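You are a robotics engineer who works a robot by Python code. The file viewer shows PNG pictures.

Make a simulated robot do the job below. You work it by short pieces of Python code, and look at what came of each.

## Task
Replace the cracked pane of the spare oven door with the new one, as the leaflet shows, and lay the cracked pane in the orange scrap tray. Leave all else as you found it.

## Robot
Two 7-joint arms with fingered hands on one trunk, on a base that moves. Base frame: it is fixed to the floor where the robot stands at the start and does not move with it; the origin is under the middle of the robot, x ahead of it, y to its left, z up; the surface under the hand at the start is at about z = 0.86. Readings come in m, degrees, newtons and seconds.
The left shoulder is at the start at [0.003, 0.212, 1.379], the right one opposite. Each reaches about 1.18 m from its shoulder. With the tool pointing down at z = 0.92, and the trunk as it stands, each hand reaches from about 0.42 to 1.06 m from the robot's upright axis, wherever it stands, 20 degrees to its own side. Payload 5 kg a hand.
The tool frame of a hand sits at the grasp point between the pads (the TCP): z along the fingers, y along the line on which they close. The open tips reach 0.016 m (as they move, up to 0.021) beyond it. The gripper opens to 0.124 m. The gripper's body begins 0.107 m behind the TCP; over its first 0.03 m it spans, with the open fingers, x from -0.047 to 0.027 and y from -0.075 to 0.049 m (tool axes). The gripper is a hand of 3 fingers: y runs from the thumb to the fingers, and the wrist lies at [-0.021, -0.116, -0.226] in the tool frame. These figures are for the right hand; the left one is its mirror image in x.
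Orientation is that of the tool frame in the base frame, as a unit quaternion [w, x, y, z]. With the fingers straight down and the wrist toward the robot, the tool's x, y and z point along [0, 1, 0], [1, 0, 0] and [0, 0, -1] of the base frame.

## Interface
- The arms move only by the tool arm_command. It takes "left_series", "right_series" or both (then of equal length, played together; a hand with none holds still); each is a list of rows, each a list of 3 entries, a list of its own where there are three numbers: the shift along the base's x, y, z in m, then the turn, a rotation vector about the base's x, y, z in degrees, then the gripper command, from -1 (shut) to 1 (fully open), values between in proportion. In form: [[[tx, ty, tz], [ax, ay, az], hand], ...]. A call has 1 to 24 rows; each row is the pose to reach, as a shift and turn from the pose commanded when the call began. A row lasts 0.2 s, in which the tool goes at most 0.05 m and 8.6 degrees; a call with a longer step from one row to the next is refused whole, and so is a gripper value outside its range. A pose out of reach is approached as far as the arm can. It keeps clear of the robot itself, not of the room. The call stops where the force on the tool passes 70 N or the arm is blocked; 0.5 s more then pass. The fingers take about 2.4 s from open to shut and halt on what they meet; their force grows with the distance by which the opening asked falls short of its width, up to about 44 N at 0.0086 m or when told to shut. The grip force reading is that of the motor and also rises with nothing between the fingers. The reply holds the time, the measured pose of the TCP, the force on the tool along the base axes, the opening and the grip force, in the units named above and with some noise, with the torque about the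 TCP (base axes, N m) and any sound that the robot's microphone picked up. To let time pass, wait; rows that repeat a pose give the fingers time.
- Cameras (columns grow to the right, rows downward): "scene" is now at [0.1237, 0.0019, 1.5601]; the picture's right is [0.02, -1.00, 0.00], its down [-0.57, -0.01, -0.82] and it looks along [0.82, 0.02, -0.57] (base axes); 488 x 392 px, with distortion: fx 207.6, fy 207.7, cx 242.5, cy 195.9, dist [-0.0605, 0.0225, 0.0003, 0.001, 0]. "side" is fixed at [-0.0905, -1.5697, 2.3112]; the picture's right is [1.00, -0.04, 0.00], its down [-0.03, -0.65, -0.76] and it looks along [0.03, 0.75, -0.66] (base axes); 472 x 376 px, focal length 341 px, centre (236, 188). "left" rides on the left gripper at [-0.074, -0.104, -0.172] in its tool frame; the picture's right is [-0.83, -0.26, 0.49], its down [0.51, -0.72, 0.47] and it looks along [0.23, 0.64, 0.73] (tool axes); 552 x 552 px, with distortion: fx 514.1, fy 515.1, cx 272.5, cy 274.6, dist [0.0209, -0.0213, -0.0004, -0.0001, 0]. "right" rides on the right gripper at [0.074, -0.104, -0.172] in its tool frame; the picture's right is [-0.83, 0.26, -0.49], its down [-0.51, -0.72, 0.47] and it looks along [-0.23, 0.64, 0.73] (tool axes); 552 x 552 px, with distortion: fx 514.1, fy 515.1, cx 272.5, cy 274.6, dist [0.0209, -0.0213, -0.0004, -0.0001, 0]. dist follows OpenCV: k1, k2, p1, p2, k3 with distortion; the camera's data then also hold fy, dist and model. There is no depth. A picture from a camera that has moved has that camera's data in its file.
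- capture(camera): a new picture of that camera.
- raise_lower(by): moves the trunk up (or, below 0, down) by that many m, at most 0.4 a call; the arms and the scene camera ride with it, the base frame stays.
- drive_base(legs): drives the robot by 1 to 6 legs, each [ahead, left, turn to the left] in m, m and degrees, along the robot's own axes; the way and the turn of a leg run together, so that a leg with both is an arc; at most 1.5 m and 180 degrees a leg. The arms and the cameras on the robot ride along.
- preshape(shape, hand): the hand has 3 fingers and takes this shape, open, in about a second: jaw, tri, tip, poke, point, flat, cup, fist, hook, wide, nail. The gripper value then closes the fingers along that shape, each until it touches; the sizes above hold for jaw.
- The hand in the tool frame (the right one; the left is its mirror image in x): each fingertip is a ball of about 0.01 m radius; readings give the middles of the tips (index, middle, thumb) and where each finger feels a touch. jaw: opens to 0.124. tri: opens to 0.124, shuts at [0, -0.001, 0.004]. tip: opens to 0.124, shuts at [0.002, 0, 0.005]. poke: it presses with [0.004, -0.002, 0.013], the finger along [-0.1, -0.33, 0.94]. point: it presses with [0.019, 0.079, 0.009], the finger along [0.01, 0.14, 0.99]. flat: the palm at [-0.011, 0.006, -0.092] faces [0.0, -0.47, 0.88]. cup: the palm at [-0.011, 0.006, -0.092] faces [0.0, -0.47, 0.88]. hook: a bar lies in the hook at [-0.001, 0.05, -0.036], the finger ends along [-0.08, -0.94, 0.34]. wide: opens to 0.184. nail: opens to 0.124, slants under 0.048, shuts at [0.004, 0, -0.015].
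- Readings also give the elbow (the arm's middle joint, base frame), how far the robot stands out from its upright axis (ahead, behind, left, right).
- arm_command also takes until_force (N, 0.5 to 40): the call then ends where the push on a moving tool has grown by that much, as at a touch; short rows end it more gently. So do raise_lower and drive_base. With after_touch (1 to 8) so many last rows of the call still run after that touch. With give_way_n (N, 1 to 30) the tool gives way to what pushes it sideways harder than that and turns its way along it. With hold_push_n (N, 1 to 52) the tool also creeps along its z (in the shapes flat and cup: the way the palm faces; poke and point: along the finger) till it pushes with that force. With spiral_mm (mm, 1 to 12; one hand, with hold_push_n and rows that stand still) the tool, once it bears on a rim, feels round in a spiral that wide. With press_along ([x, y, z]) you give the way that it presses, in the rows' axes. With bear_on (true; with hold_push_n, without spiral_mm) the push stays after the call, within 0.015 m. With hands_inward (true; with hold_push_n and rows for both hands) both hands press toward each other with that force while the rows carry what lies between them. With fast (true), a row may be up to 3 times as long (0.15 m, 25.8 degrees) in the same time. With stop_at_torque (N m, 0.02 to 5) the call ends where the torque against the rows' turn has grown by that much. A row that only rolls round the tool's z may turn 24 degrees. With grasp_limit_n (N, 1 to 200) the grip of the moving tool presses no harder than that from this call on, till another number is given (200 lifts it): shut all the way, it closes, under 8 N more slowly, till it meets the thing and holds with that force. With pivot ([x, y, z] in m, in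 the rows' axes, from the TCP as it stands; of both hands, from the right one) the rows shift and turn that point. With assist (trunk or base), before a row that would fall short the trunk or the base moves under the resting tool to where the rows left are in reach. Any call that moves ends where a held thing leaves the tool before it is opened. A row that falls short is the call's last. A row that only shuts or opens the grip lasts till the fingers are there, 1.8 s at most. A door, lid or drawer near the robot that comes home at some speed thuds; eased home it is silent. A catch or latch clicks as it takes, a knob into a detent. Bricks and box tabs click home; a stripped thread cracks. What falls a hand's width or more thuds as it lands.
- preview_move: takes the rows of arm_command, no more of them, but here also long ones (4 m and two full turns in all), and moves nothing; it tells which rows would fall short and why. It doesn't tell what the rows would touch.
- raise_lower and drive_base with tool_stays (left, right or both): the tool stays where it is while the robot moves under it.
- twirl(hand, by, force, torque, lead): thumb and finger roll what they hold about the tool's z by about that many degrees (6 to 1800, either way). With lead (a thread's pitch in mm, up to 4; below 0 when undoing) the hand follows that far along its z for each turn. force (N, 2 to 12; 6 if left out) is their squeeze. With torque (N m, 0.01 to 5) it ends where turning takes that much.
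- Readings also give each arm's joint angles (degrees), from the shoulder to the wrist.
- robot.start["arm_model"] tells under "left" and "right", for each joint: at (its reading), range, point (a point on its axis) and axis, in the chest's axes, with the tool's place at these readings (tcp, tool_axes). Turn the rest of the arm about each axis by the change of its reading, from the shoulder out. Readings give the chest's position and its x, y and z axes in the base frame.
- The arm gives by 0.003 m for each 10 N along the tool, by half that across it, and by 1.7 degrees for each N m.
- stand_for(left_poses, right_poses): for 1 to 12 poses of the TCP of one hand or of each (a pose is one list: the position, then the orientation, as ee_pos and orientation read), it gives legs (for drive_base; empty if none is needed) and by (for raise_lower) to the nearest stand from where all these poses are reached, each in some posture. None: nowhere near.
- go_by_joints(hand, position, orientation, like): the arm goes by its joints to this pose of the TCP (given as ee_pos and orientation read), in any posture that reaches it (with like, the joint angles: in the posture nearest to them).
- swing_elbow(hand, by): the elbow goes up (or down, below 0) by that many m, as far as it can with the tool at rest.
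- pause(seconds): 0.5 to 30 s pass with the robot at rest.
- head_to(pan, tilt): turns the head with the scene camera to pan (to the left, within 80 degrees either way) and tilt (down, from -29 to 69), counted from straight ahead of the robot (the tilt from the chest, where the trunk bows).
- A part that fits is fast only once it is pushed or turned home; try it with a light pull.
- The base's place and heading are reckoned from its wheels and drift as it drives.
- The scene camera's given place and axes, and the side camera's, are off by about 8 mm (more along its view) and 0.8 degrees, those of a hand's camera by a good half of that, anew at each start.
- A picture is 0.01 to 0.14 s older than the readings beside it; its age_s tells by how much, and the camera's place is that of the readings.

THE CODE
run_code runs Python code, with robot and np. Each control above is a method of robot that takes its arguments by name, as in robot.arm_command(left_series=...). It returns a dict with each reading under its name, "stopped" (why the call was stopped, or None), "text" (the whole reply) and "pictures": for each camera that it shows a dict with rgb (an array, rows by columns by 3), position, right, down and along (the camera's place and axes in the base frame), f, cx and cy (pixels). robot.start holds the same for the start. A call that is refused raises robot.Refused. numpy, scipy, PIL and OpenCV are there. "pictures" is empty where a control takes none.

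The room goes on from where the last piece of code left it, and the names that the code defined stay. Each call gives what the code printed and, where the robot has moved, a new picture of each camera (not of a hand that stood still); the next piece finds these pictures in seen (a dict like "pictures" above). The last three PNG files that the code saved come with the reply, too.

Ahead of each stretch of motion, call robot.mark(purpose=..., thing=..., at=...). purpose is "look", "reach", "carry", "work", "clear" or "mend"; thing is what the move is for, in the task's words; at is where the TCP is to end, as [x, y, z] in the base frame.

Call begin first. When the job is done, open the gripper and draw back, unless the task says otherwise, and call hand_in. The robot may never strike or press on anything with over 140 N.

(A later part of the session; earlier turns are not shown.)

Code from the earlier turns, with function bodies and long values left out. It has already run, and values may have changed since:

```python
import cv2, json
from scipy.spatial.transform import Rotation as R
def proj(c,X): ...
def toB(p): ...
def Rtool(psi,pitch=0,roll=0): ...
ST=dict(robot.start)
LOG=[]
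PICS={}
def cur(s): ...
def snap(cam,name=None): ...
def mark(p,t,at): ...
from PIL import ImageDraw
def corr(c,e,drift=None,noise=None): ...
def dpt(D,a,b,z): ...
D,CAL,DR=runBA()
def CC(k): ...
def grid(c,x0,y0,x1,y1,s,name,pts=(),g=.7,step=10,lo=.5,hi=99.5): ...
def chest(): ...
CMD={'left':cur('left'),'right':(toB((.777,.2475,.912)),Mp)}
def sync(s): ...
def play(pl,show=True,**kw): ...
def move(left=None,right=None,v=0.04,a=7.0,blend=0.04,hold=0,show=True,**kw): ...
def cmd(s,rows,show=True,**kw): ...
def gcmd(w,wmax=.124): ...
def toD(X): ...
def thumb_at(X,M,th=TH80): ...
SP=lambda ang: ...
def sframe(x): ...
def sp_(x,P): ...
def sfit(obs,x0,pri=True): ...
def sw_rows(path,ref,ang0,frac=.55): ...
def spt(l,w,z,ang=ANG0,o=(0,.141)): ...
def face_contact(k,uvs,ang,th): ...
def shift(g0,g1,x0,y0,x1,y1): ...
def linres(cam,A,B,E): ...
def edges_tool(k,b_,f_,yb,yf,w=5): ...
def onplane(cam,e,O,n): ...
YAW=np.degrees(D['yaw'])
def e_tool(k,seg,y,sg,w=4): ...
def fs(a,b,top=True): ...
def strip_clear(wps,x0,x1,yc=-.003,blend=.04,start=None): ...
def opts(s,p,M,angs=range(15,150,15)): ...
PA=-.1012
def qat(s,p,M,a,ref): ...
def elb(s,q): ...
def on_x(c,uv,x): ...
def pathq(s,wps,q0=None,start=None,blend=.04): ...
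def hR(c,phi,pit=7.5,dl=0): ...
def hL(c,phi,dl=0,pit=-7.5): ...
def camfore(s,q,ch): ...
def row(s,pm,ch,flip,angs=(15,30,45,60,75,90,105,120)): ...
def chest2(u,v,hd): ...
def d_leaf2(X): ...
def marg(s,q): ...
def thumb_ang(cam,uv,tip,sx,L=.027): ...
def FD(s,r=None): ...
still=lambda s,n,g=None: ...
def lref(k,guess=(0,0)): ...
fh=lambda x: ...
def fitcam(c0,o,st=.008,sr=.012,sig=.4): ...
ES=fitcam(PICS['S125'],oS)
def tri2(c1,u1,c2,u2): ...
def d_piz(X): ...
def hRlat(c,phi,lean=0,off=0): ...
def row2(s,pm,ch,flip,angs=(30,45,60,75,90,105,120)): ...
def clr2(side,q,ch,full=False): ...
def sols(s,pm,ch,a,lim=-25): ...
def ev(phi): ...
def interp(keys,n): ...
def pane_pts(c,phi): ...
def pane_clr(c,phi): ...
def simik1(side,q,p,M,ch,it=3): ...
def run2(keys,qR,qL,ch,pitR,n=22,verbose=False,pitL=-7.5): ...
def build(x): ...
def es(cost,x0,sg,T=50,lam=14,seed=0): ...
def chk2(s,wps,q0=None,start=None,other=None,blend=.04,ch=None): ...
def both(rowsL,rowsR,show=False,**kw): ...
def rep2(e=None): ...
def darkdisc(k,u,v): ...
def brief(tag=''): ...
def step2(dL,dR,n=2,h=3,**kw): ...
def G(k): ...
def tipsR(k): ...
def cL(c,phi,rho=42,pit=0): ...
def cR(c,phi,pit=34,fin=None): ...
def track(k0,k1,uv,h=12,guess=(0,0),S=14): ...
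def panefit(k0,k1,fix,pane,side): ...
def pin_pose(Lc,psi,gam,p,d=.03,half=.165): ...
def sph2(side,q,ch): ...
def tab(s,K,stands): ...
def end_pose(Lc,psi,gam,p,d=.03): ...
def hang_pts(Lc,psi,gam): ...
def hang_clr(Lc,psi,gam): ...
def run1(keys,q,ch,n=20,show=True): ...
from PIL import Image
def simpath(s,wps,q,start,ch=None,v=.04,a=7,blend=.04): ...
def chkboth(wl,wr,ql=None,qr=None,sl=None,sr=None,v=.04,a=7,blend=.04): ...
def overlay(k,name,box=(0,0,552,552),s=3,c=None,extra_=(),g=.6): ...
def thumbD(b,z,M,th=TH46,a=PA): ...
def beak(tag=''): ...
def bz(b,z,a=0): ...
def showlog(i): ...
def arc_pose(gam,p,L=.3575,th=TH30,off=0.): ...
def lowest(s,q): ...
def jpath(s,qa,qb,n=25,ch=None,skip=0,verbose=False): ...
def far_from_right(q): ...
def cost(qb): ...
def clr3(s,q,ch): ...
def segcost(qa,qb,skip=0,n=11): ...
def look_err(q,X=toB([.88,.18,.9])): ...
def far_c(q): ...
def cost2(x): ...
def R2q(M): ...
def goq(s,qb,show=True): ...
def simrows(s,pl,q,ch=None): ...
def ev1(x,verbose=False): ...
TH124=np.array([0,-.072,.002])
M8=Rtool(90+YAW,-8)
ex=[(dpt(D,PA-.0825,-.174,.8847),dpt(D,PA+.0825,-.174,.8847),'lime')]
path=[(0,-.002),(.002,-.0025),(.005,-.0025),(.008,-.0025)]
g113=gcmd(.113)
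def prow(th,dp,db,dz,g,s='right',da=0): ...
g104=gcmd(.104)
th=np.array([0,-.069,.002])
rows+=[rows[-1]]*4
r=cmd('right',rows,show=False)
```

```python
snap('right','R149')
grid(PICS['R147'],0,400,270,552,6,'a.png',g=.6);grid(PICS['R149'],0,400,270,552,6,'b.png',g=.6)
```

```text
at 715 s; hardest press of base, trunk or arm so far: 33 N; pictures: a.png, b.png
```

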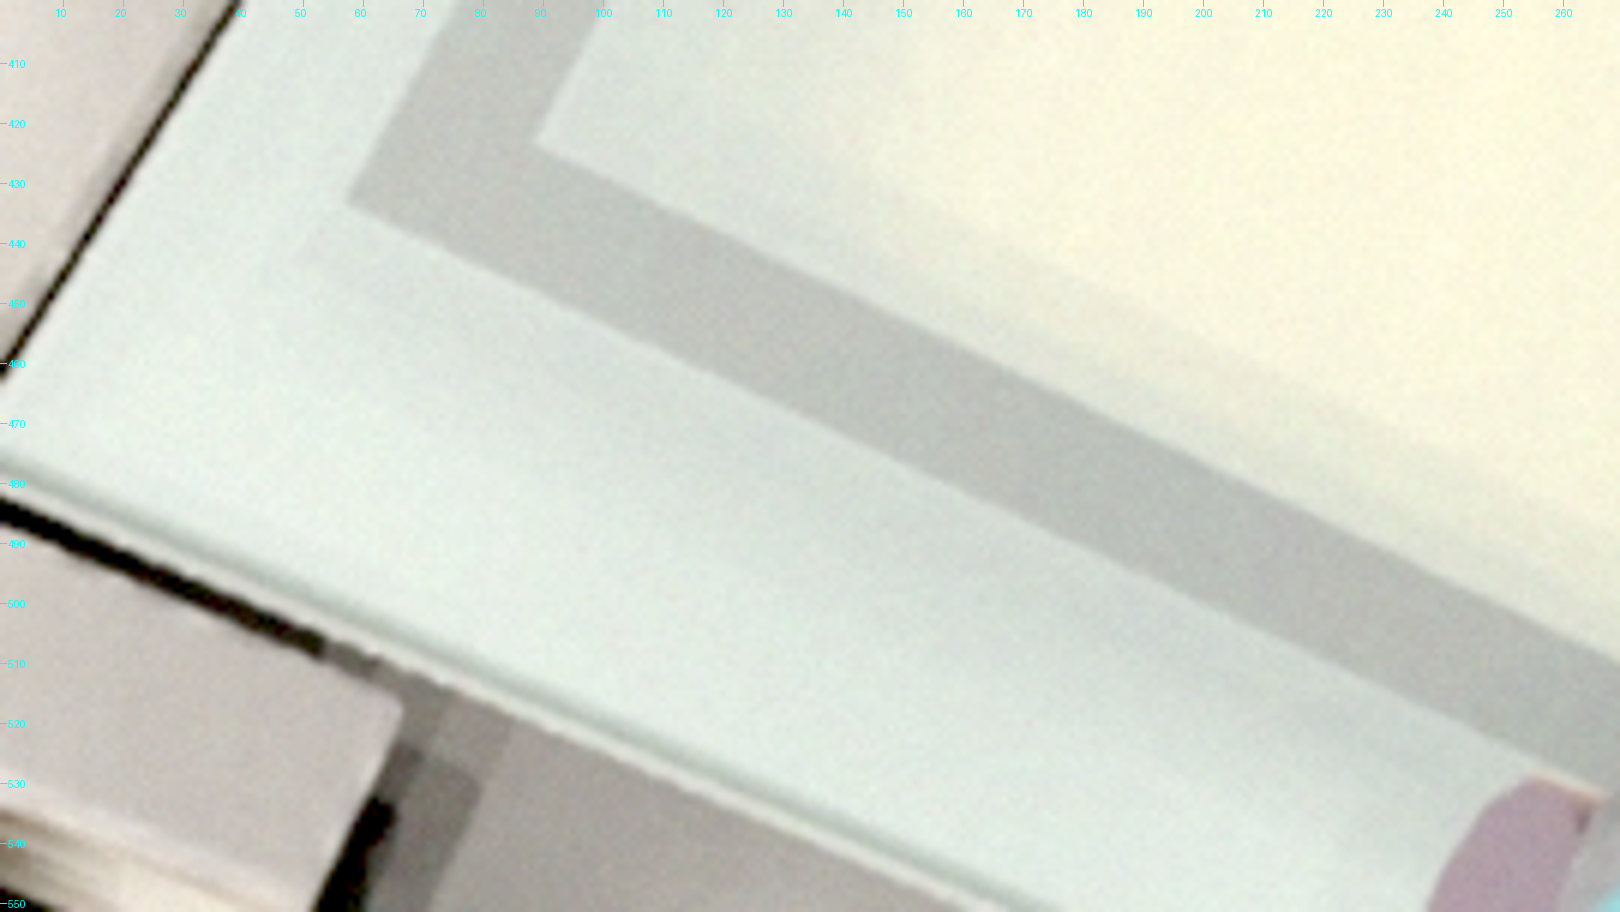

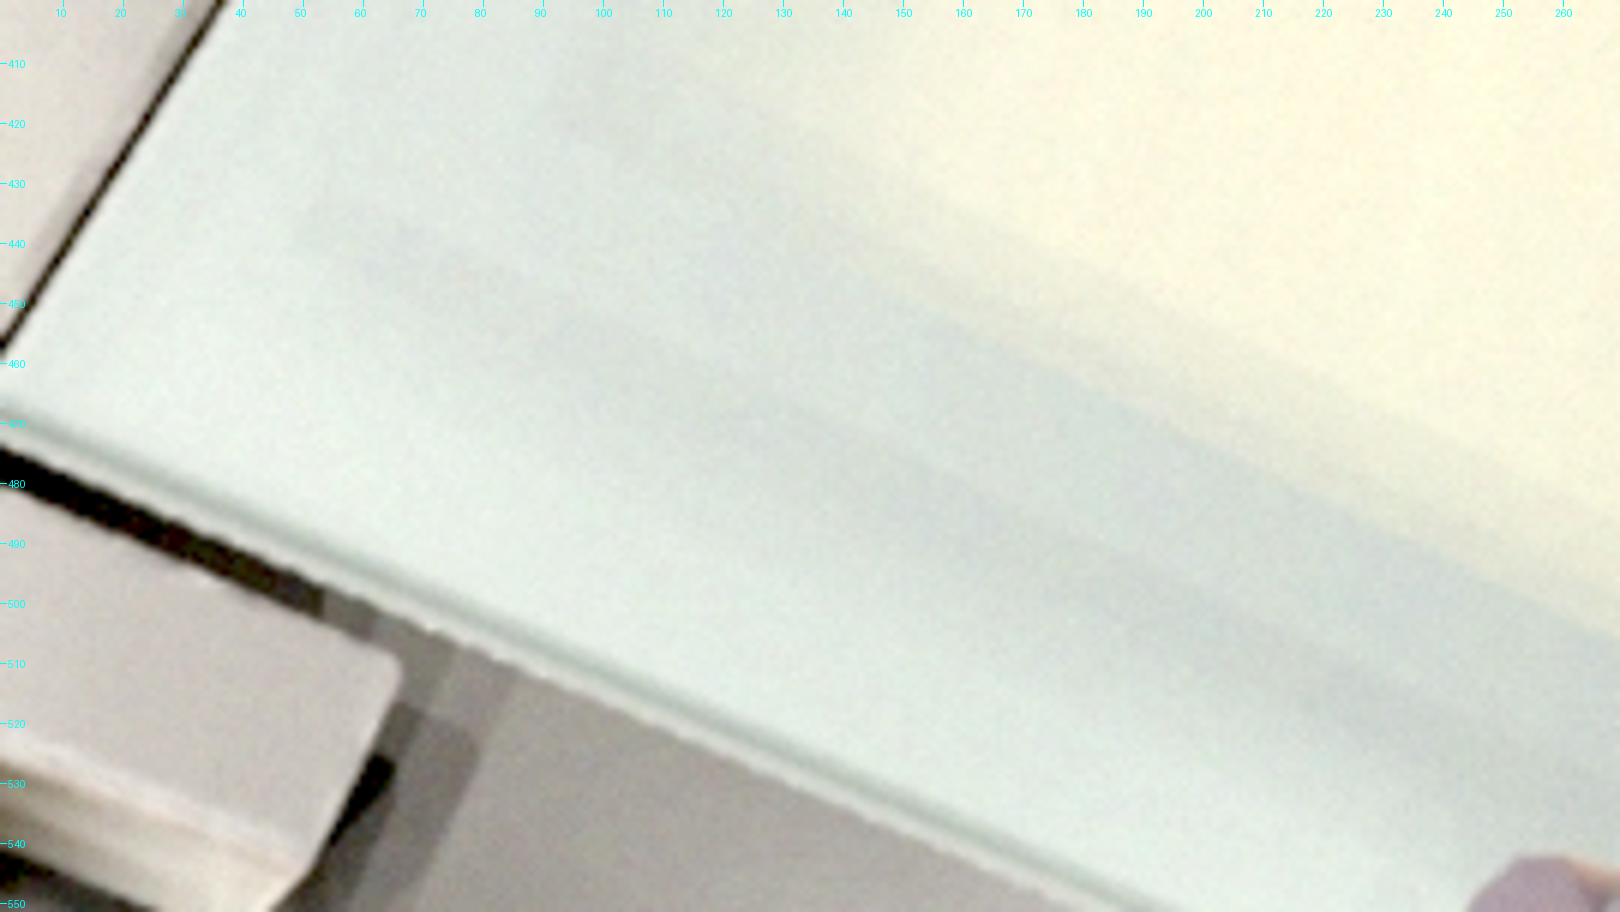

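```python
th=np.array([0,-.068,.003])
rows=[prow(th,dp,db/1000,dz/1000,g104) for dp,db,dz in((2,1.7,1),(9,2.5,5),(17,3.2,9.5),(25,3.9,14),(33,4.5,19),(39,5,23.5),(42,5.3,26))];rows+=[rows[-1]]*2
mark('work','cracked pane',CMD['right'][0]+rows[-1][0])
r=cmd('right',rows,show=False);print(r['stopped'],[(k,r[k]) for k in r if 'leant' in k or 'sound' in k or 'heard' in k]);beak();snap('right','R150');overlay('R150','a.png',(0,100,420,552),3,extra_=ex)
```

```text
None []
 717.1 F a,b,z [ 0.1 -1.2 -2.3] w 0.1044 gf 0.1 tq [ 0.07 -0.01  0.01] q [18, 35, -17, 94, 122, -51, -83] sw 45.4
      0 [ 7.9 60.1  4.7] D [-0.11   -0.0931  1.0061] 
      1 [-14.8  61.    4.5] D [-0.0873 -0.0928  1.0071] 
      2 [ -0.7 -65.3   3.8] D [-0.1006 -0.1708  0.9077] touch a,b,z [-0.9  6.3  6.9]
at 717 s; hardest press of base, trunk or arm so far: 33 N; pictures: scene, right, side, a.png
```

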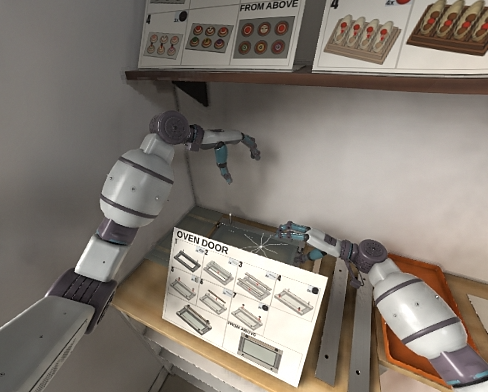

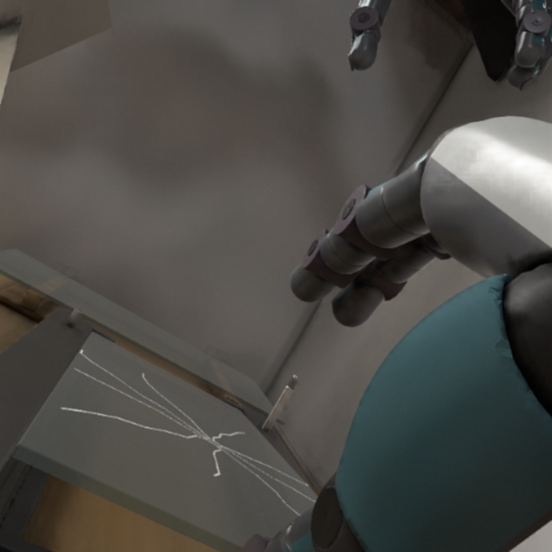

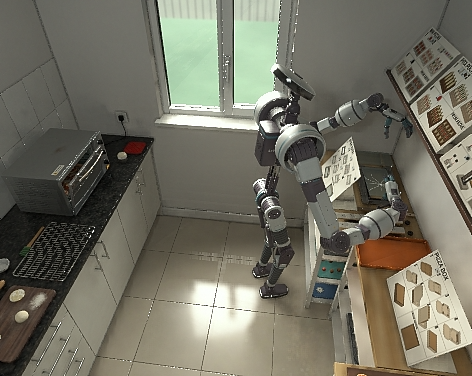

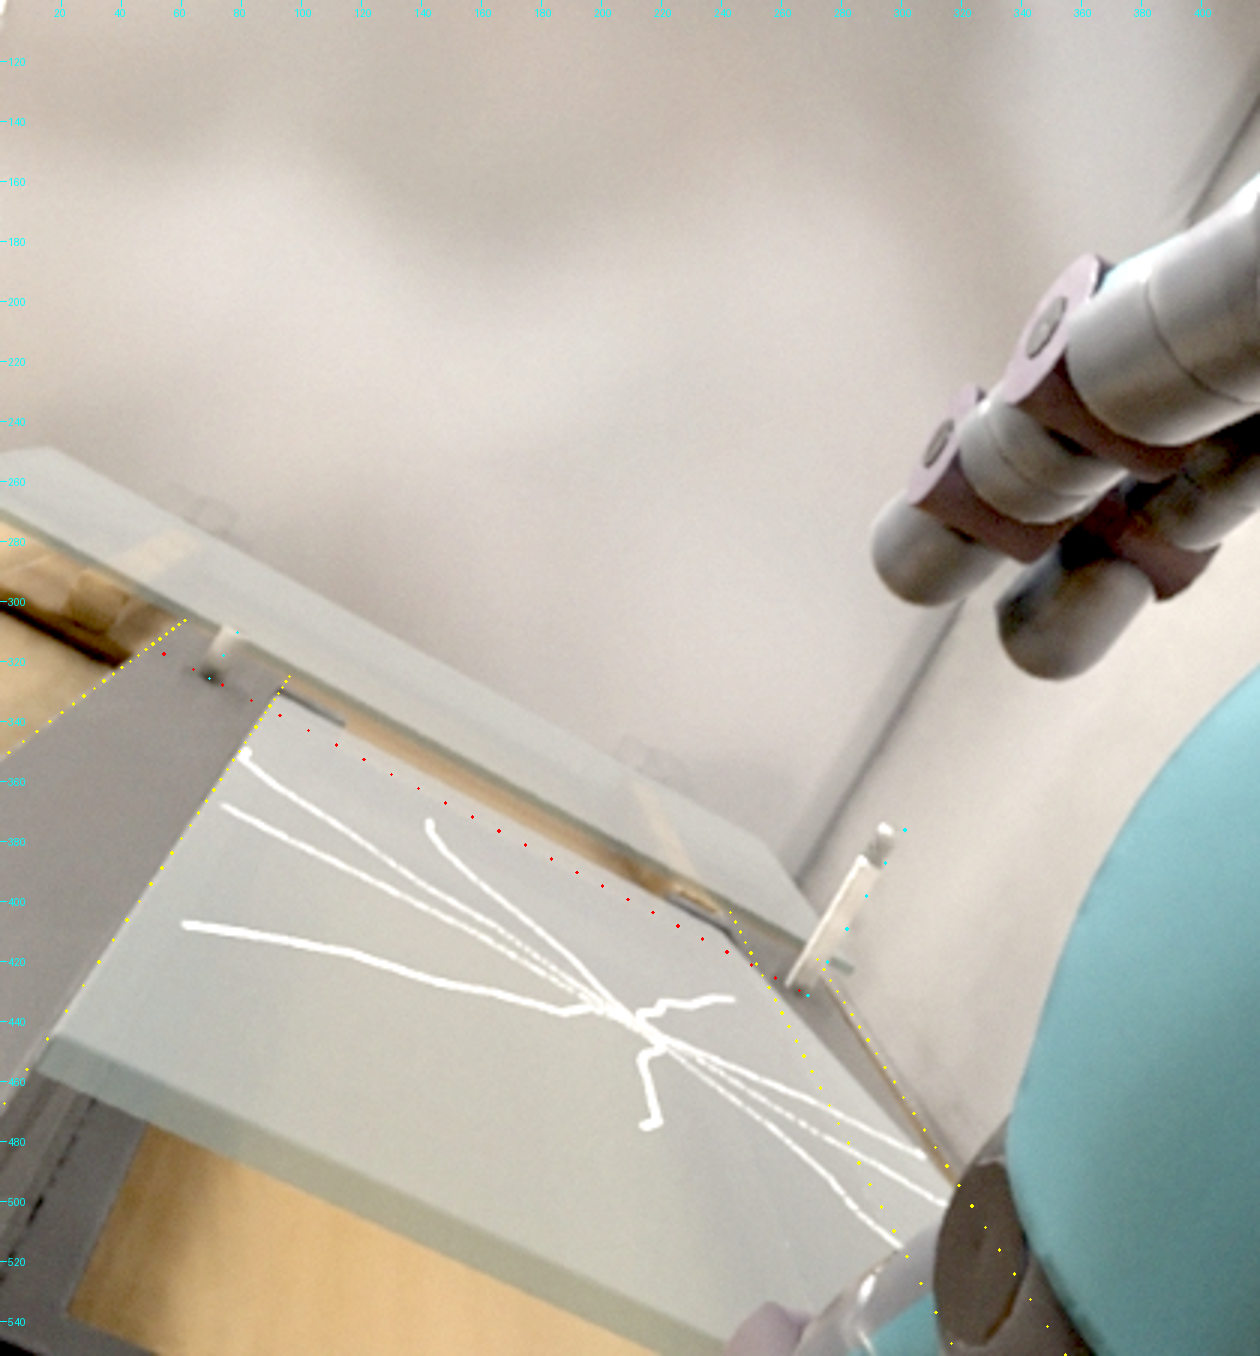

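```python
grid(PICS['R150'],40,290,140,360,14,'a.png',g=.6);grid(PICS['R150'],210,360,330,450,12,'b.png',g=.6)
k=snap('scene','S150');print(proj(CC('R150'),[dpt(D,0,.14,.9442),dpt(D,0,.14,.885),dpt(D,-.2025,.14,.9),dpt(D,-.2025,.14,.885)]))
print(proj(CC('R143'),[dpt(D,-.2025,.14,.9),dpt(D,-.2025,.14,.885)]),proj(CC('R139'),[dpt(D,0,.14,.9442),dpt(D,0,.14,.885)]))
```

```text
[[301.3186 376.3169]
 [269.0501 431.4679]
 [ 78.9182 310.4264]
 [ 69.4266 325.7651]]
[[163.8831 164.3088]
 [155.3762 178.8003]] [[310.3167  47.5211]
 [276.4388  97.4967]]
at 717 s; hardest press of base, trunk or arm so far: 33 N; pictures: a.png, b.png
```

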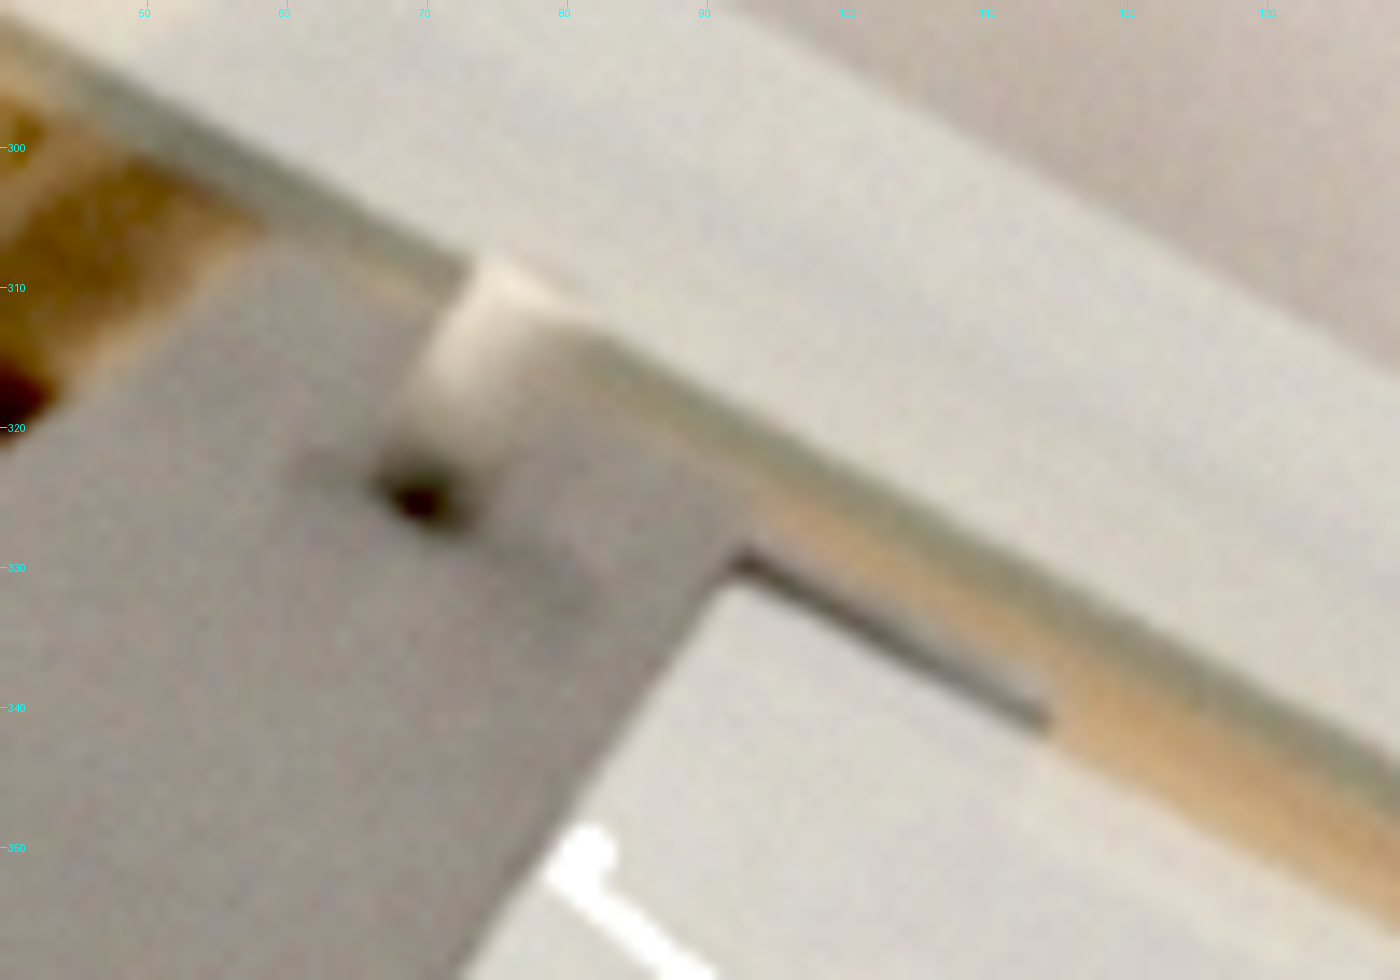

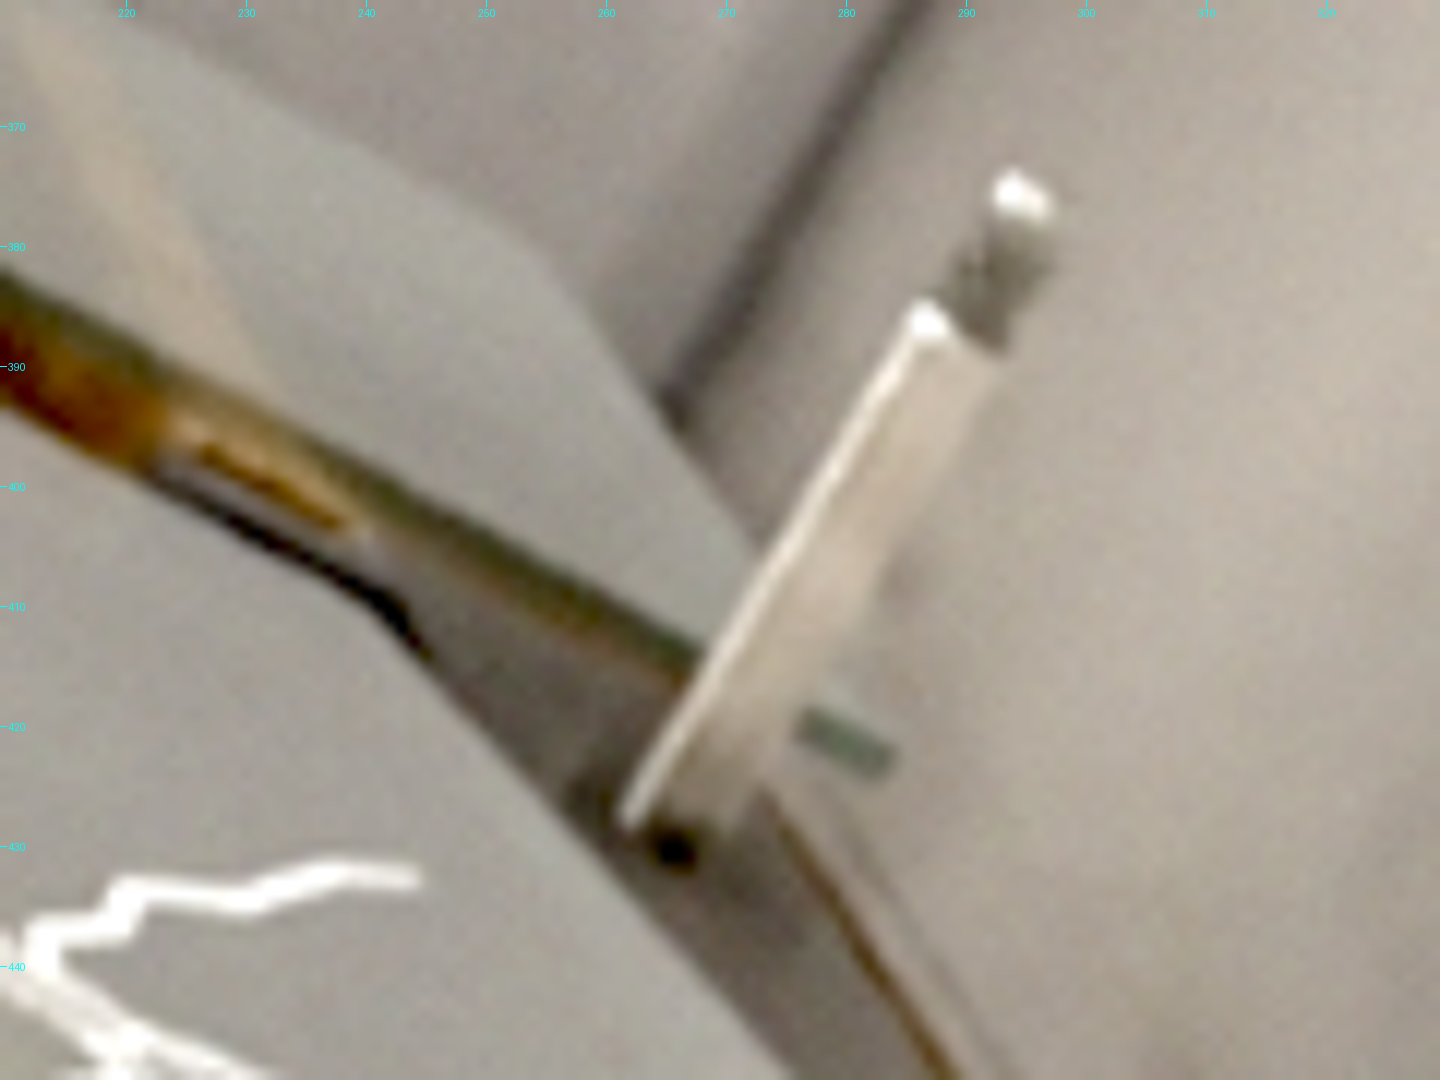

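```python
PIV=np.array([.183,.879])
def THw(w): return np.array([0,-(.0095+.53*w),.0035])
def beak_pose(gam,p,s_,w,n=.010,piv=None,a=PA):
    piv=PIV if piv is None else piv;g=np.radians(gam);M=Rtool(90+YAW,-p)
    return thumbD(piv[0]-s_*np.cos(g)-n*np.sin(g),piv[1]+s_*np.sin(g)-n*np.cos(g),M,THw(w),a),M,gcmd(w)
sync('right');CMD['right']=(CMD['right'][0]+bz(.0005,.001),CMD['right'][1])
keys=np.array([(6.6,51.5,.353,.104,.008),(9,53,.349,.096,.009),(12,55,.345,.087,.010),(15,57,.341,.078,.01),(18,58,.337,.069,.01),(21,58,.332,.060,.01),(24,58,.327,.051,.01),(27,58,.323,.042,.01),(29,58,.321,.034,.01),(30,58,.320,.028,.01)])
pl=[beak_pose(*k) for k in keys];pl+=[pl[-1]]*2
Qs=simrows('right',pl,np.array(ST['right_joint angles'],float));print([clr2('right',q,chest()) for q in Qs[::3]],Qs[-1].round(),np.round([toD(x[0]) for x in pl[:3]],4),toD(CMD['right'][0]))
mark('carry','cracked pane',pl[-1][0])
r=play({'right':pl},False);print(r['stopped'],[(k,r[k]) for k in r if 'leant' in k or 'sound' in k or 'heard' in k]);beak();snap('right','R151');snap('left','L151')
```

```text
[(0.065, 'self:cam'), (0.064, 'self:cam'), (0.068, 'self:cam'), (0.07, 'self:cam')] [ 23.  34. -17.  98. 122. -47. -77.] [[-0.1012 -0.1311  0.9644]
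 [-0.1012 -0.1296  0.975 ]
 [-0.1012 -0.1275  0.9885]] [-0.1018 -0.1332  0.9626]
None []
 720.0 F a,b,z [-0.3 -0.2 -0.4] w 0.0271 gf 0.0 tq [ 0.02 -0.02  0.01] q [23, 34, -18, 98, 122, -47, -77] sw 42.3
      0 [ 7.9 21.7  3.9] D [-0.1106 -0.0745  1.068 ] 
      1 [-14.2  22.6   3.9] D [-0.0884 -0.0741  1.0686] 
      2 [  0.  -21.4   2.7] D [-0.1029 -0.0983  1.032 ]
at 720 s; hardest press of base, trunk or arm so far: 33 N; pictures: scene, right, side
```

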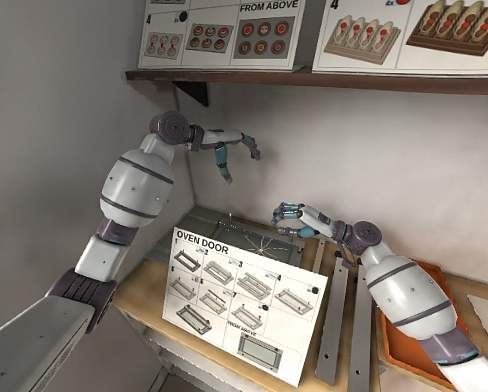

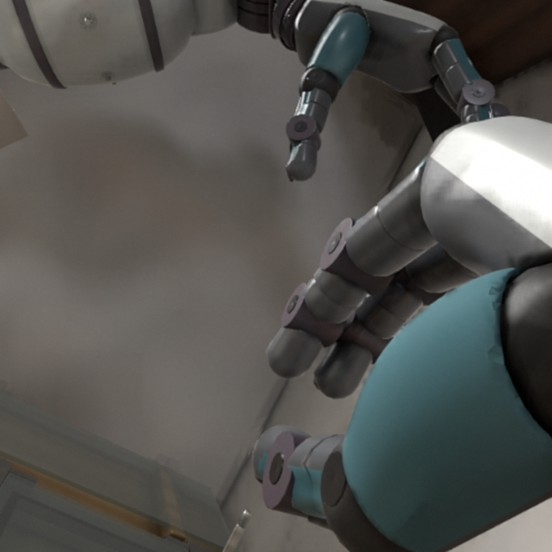

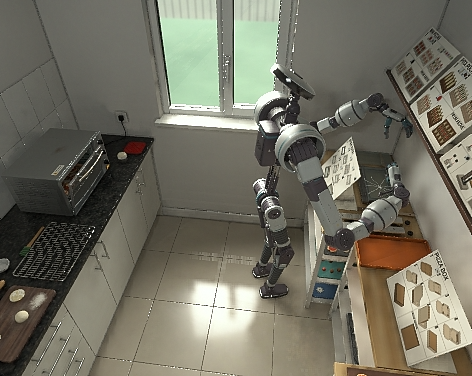

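```python
print(ST['text'][-900:]);print(LOG[-2].keys())
k=snap('scene','S151');grid(k,180,190,340,290,10,'a.png',g=.7);k=snap('side','D151');grid(k,340,140,440,240,12,'b.png',g=.7)
overlay('R151','c.png',(0,340,300,552),5,extra_=ex)
```

```text
0.4118, 1.0965]
right_ee_pos: [0.8885, 0.0098, 1.0516]
right_orientation: [0.046, 0.088, 0.87, 0.483]
right_force: [0.3, 0.1, -0.5]
right_mean force: [-0.35, -0.14, -0.37]
right_wrist_torque: [0.02, -0.02, 0.01]
right_grip_width: 0.0271
right_gripper_force: 0.0
right_shape: jaw
right_fingertips: [[0.0079, 0.0217, 0.0039], [-0.0142, 0.0226, 0.0039], [0.0, -0.0214, 0.0027]]
right_joint angles: [22.6, 33.9, -17.5, 98.5, 122.5, -47.0, -76.8]
right_elbow: [0.4775, -0.4522, 1.0026]
right joints allow a turn about the tool's z of: [40.0, -130.0]
trunk travel left (down, up): [-0.565, -0.001]
robot x, y, heading: [0.2297, -0.0214, 12.0]
stands out: [0.805, 0.26, 0.458, 0.561]
chest position: [0.2176, -0.0293, 1.3822]
chest axes: [[0.9722, 0.2062, -0.111], [-0.2075, 0.9782, 0.0], [0.1086, 0.0231, 0.9938]]
head pan, tilt: [1.1, 34.8]
hardest press of base, trunk or arm so far: 33 N
stops so far: 5
dict_keys(['stopped', 'text', 'clock', 'left_ee_pos', 'left_orientation', 'left_force', 'left_mean force', 'left_wrist_torque', 'left_grip_width', 'left_gripper_force', 'left_shape', 'left_fingertips', 'left_joint angles', 'left_elbow', 'right_ee_pos', 'right_orientation', 'right_force', 'right_mean force', 'right_wrist_torque', 'right_grip_width', 'right_gripper_force', 'right_shape', 'right_fingertips', 'right_touch', 'right_joint angles', 'right_elbow', "right joints allow a turn about the tool's z of", 'trunk travel left (down, up)', 'robot x, y, heading', 'stands out', 'chest position', 'chest axes', 'head pan, tilt', 'hardest press of base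, trunk or arm so far', 'stops so far'])
at 720 s; hardest press of base, trunk or arm so far: 33 N; pictures: a.png, b.png, c.png
```

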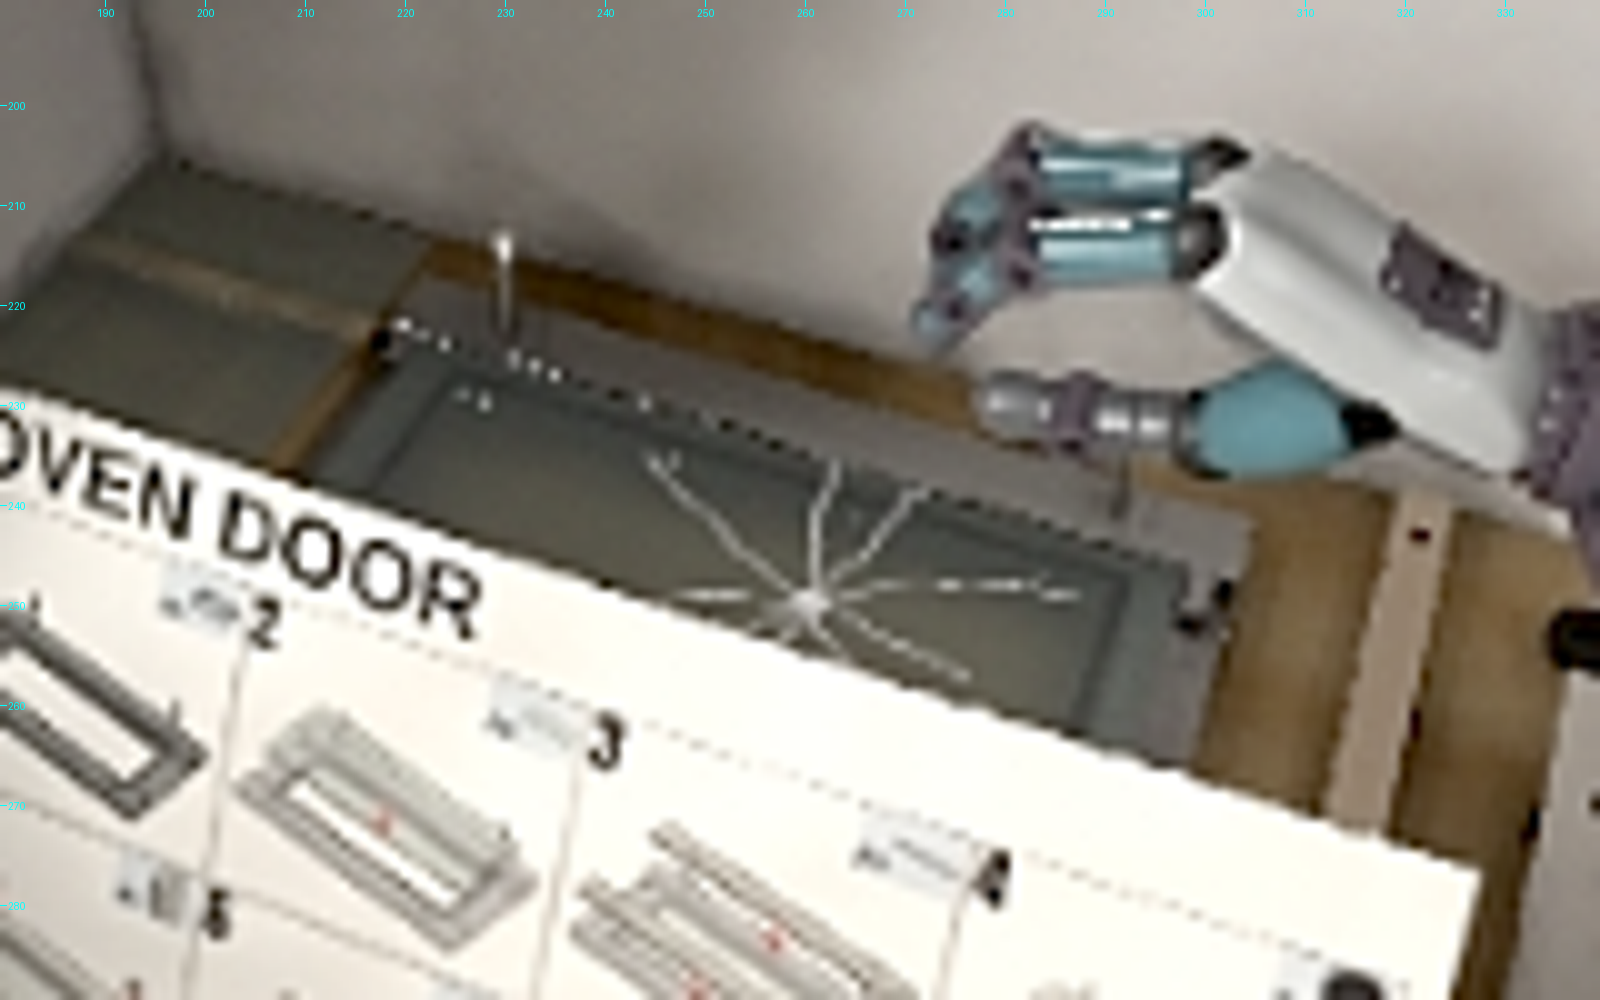

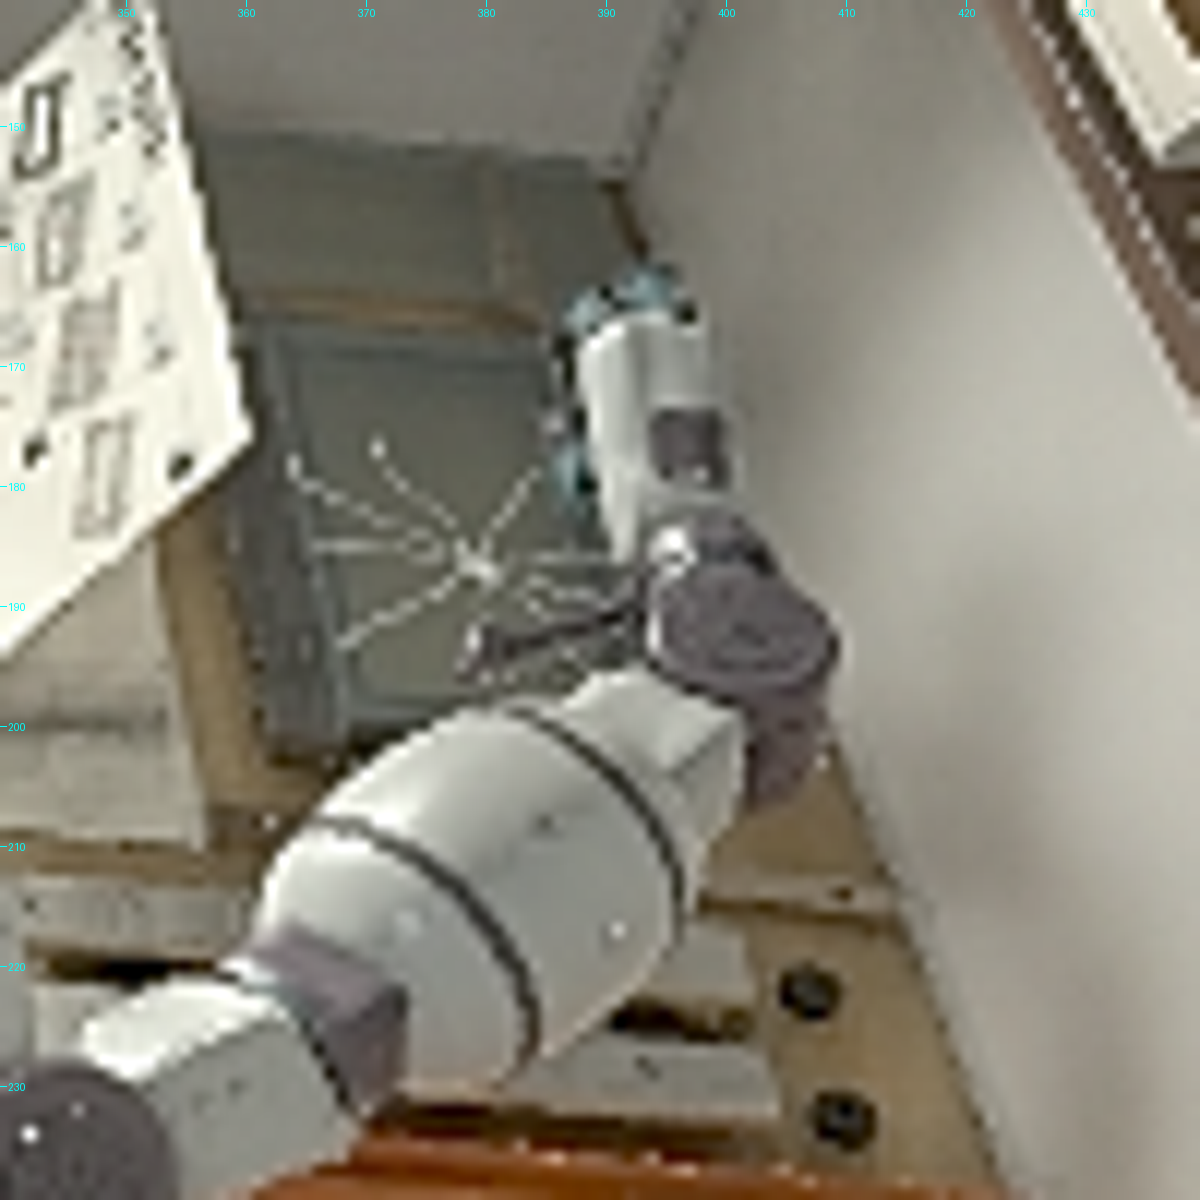

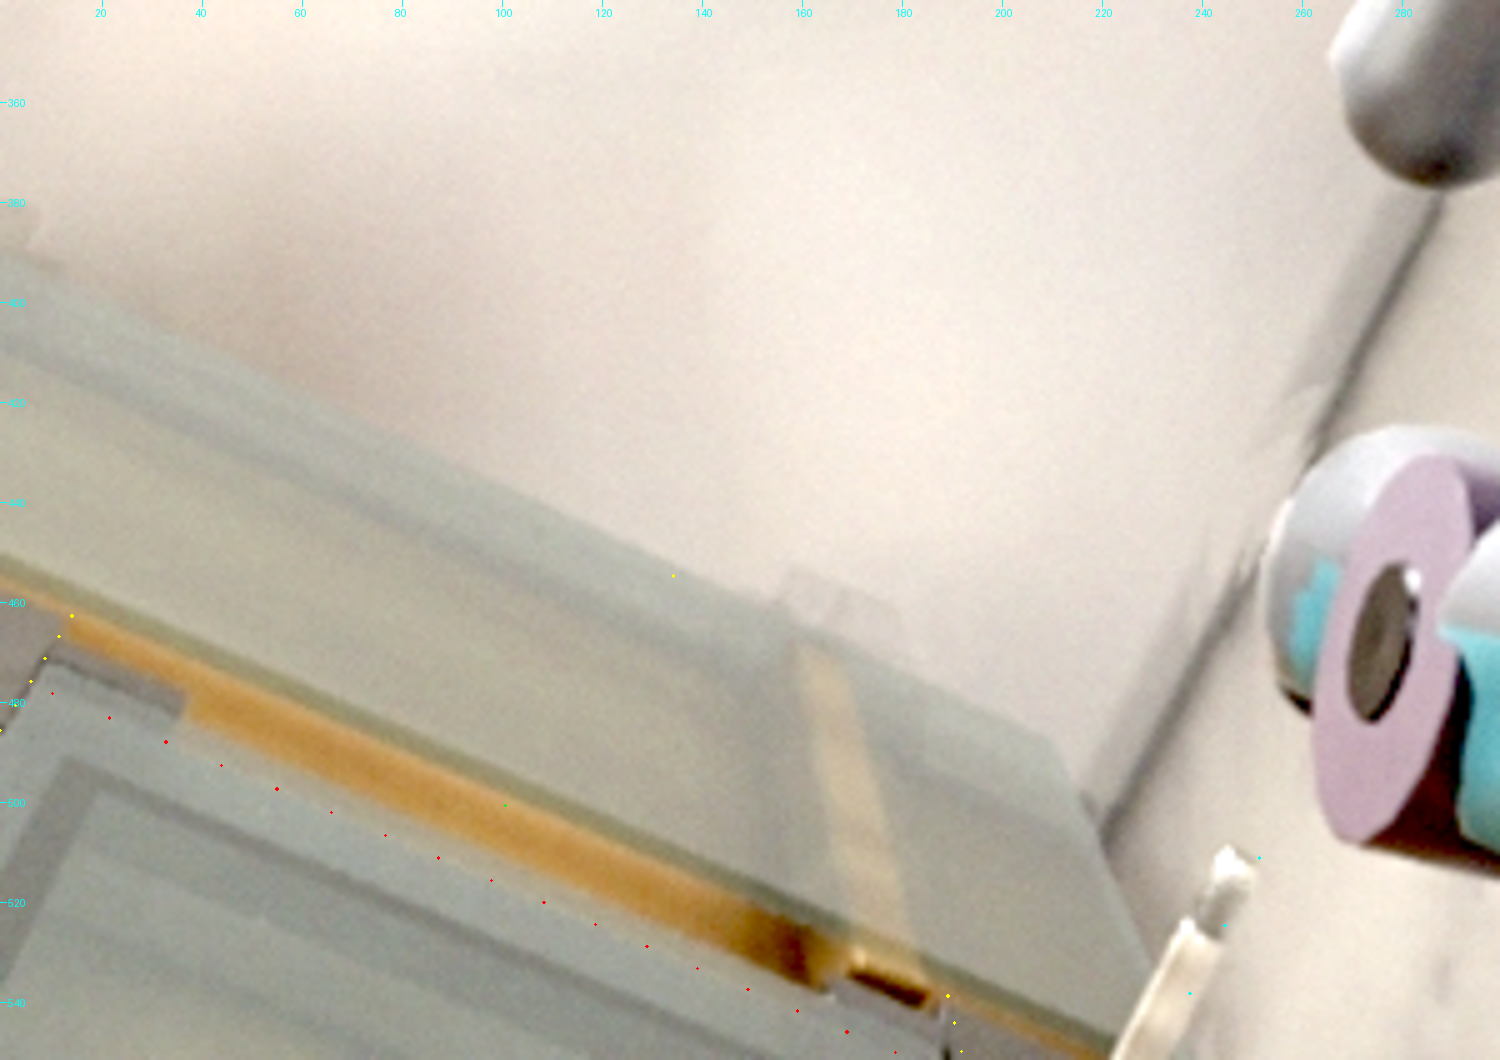

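```python
def rect(k,c,u0,u1,v0,v1,z,res=.001):
    uu,vv=np.meshgrid(np.arange(u1,u0,-res),np.arange(v1,v0,-res),indexing='ij');X=toB(np.c_[uu.ravel(),vv.ravel(),np.full(uu.size,z)]);x=proj(c,X).astype(np.float32)
    return cv2.remap(PICS[k]['rgb'],x[:,0].reshape(uu.shape),x[:,1].reshape(uu.shape),cv2.INTER_CUBIC)
ims=[]
for k in('S138','S150','S151'):
    a=rect(k,corr(PICS[k],ES),.86,1.06,-.08,.62,.885,.0005).astype(float);a=(np.clip(a/150,0,1)**.7*255).astype(np.uint8);im=Image.fromarray(a);d=ImageDraw.Draw(im)
    for v in np.arange(-.05,.62,.05): x=(.62-v)/.0005;d.line([x,0,x,400],fill='cyan');d.text((x+2,2),'%.2f'%v,fill='yellow')
    ims.append(im)
W=Image.new('RGB',(1400,1210))
for i,im in enumerate(ims): W.paste(im,(0,i*403))
W.save('a.png')
```

```text
at 720 s; hardest press of base, trunk or arm so far: 33 N; pictures: a.png
```

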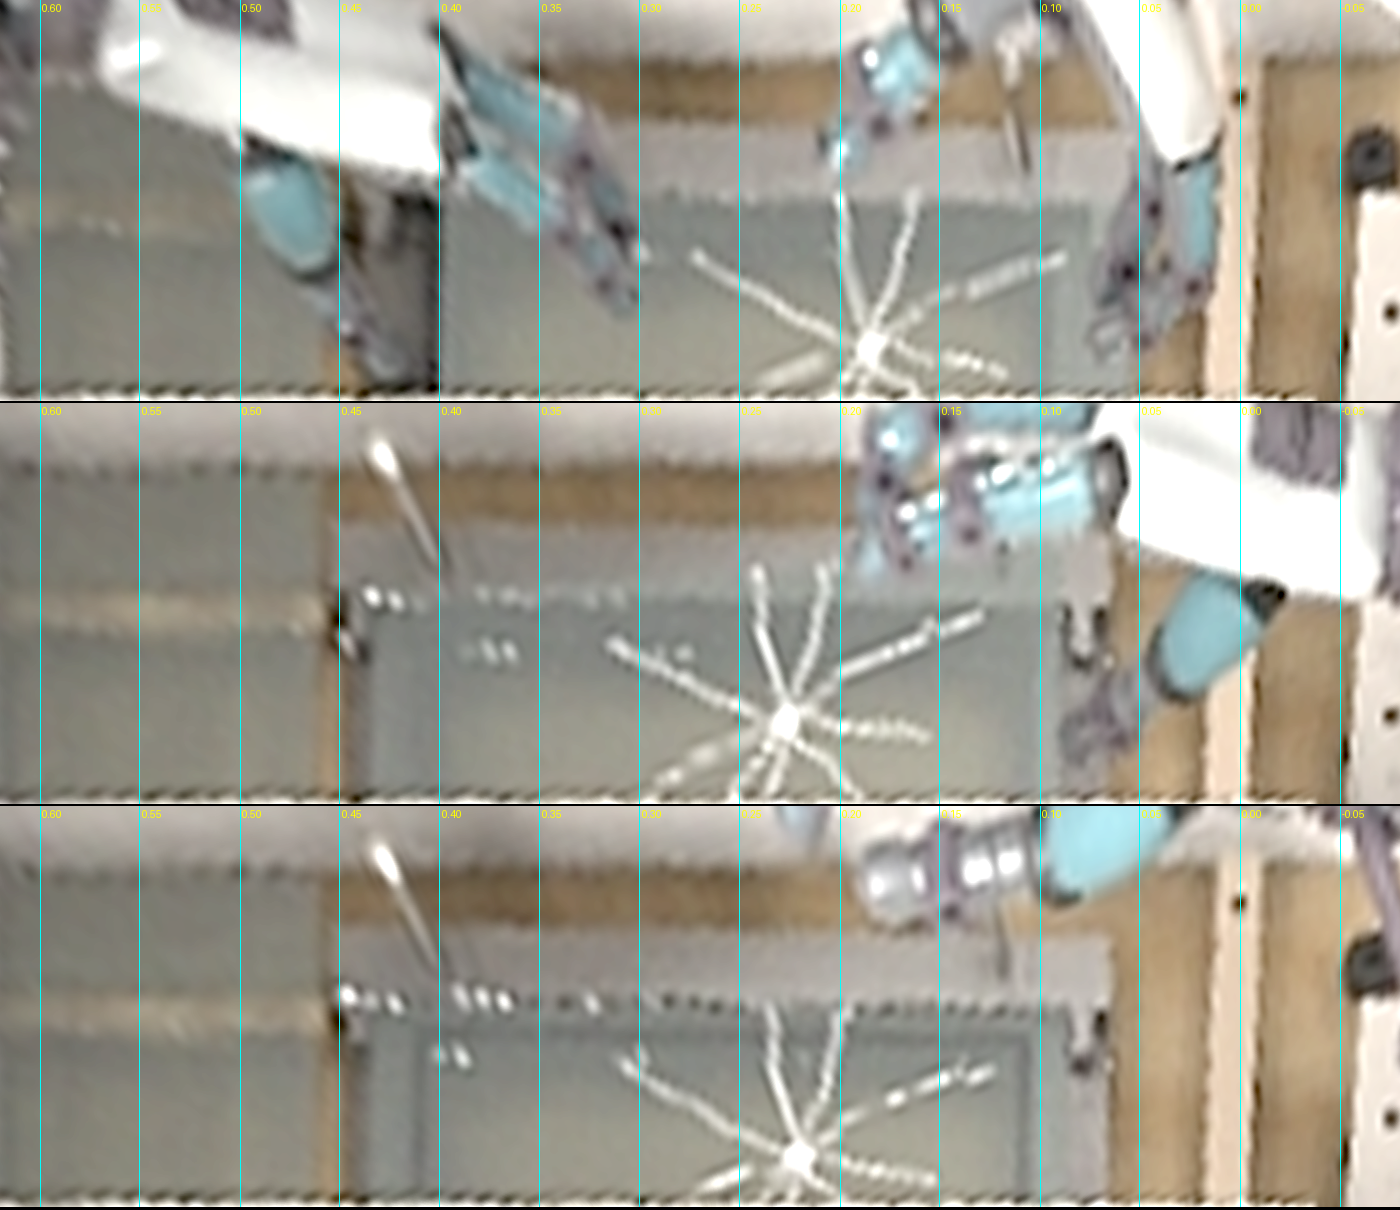

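```python
D['v']+=.0095
sync('right')
wr=[(thumbD(-.188,.95,Rtool(90+YAW,-14),TH124),Rtool(90+YAW,-14),1.),(thumbD(-.189,.897,M8,TH124),M8,1.)]
chk2('right',wr,start=CMD['right'])
mark('mend','cracked pane',wr[-1][0])
r=move(right=wr,v=.025,a=5,blend=.03,hold=2,show=False);print(r['stopped']);beak();snap('right','R152');overlay('R152','a.png',(0,0,420,552),3,extra_=[(dpt(D,PA-.0825,-.174,.8847),dpt(D,PA+.0825,-.174,.8847),'lime')])
```

```text
chk right {'self': (0.072, 'cam')} margin [89, 58, 97, 42, 43, 61, 97] swivel 64 q [45, 44, -50, 98, 79, -54, -34] arm-arm 
None
 723.3 F a,b,z [ 0.1 -0.2 -0.1] w 0.1189 gf 0.1 tq [-0.02 -0.02  0.01] q [44, 44, -49, 98, 79, -55, -35] sw 63.7
      0 [ 8.8 71.1  3.8] D [-0.1082 -0.0476  0.9152] 
      1 [-16.1  71.2   4.9] D [-0.0833 -0.0472  0.9141] 
      2 [ -0.5 -71.7   1.6] D [-0.0983 -0.1893  0.8976]
at 723 s; hardest press of base, trunk or arm so far: 33 N; pictures: scene, right, side, a.png
```

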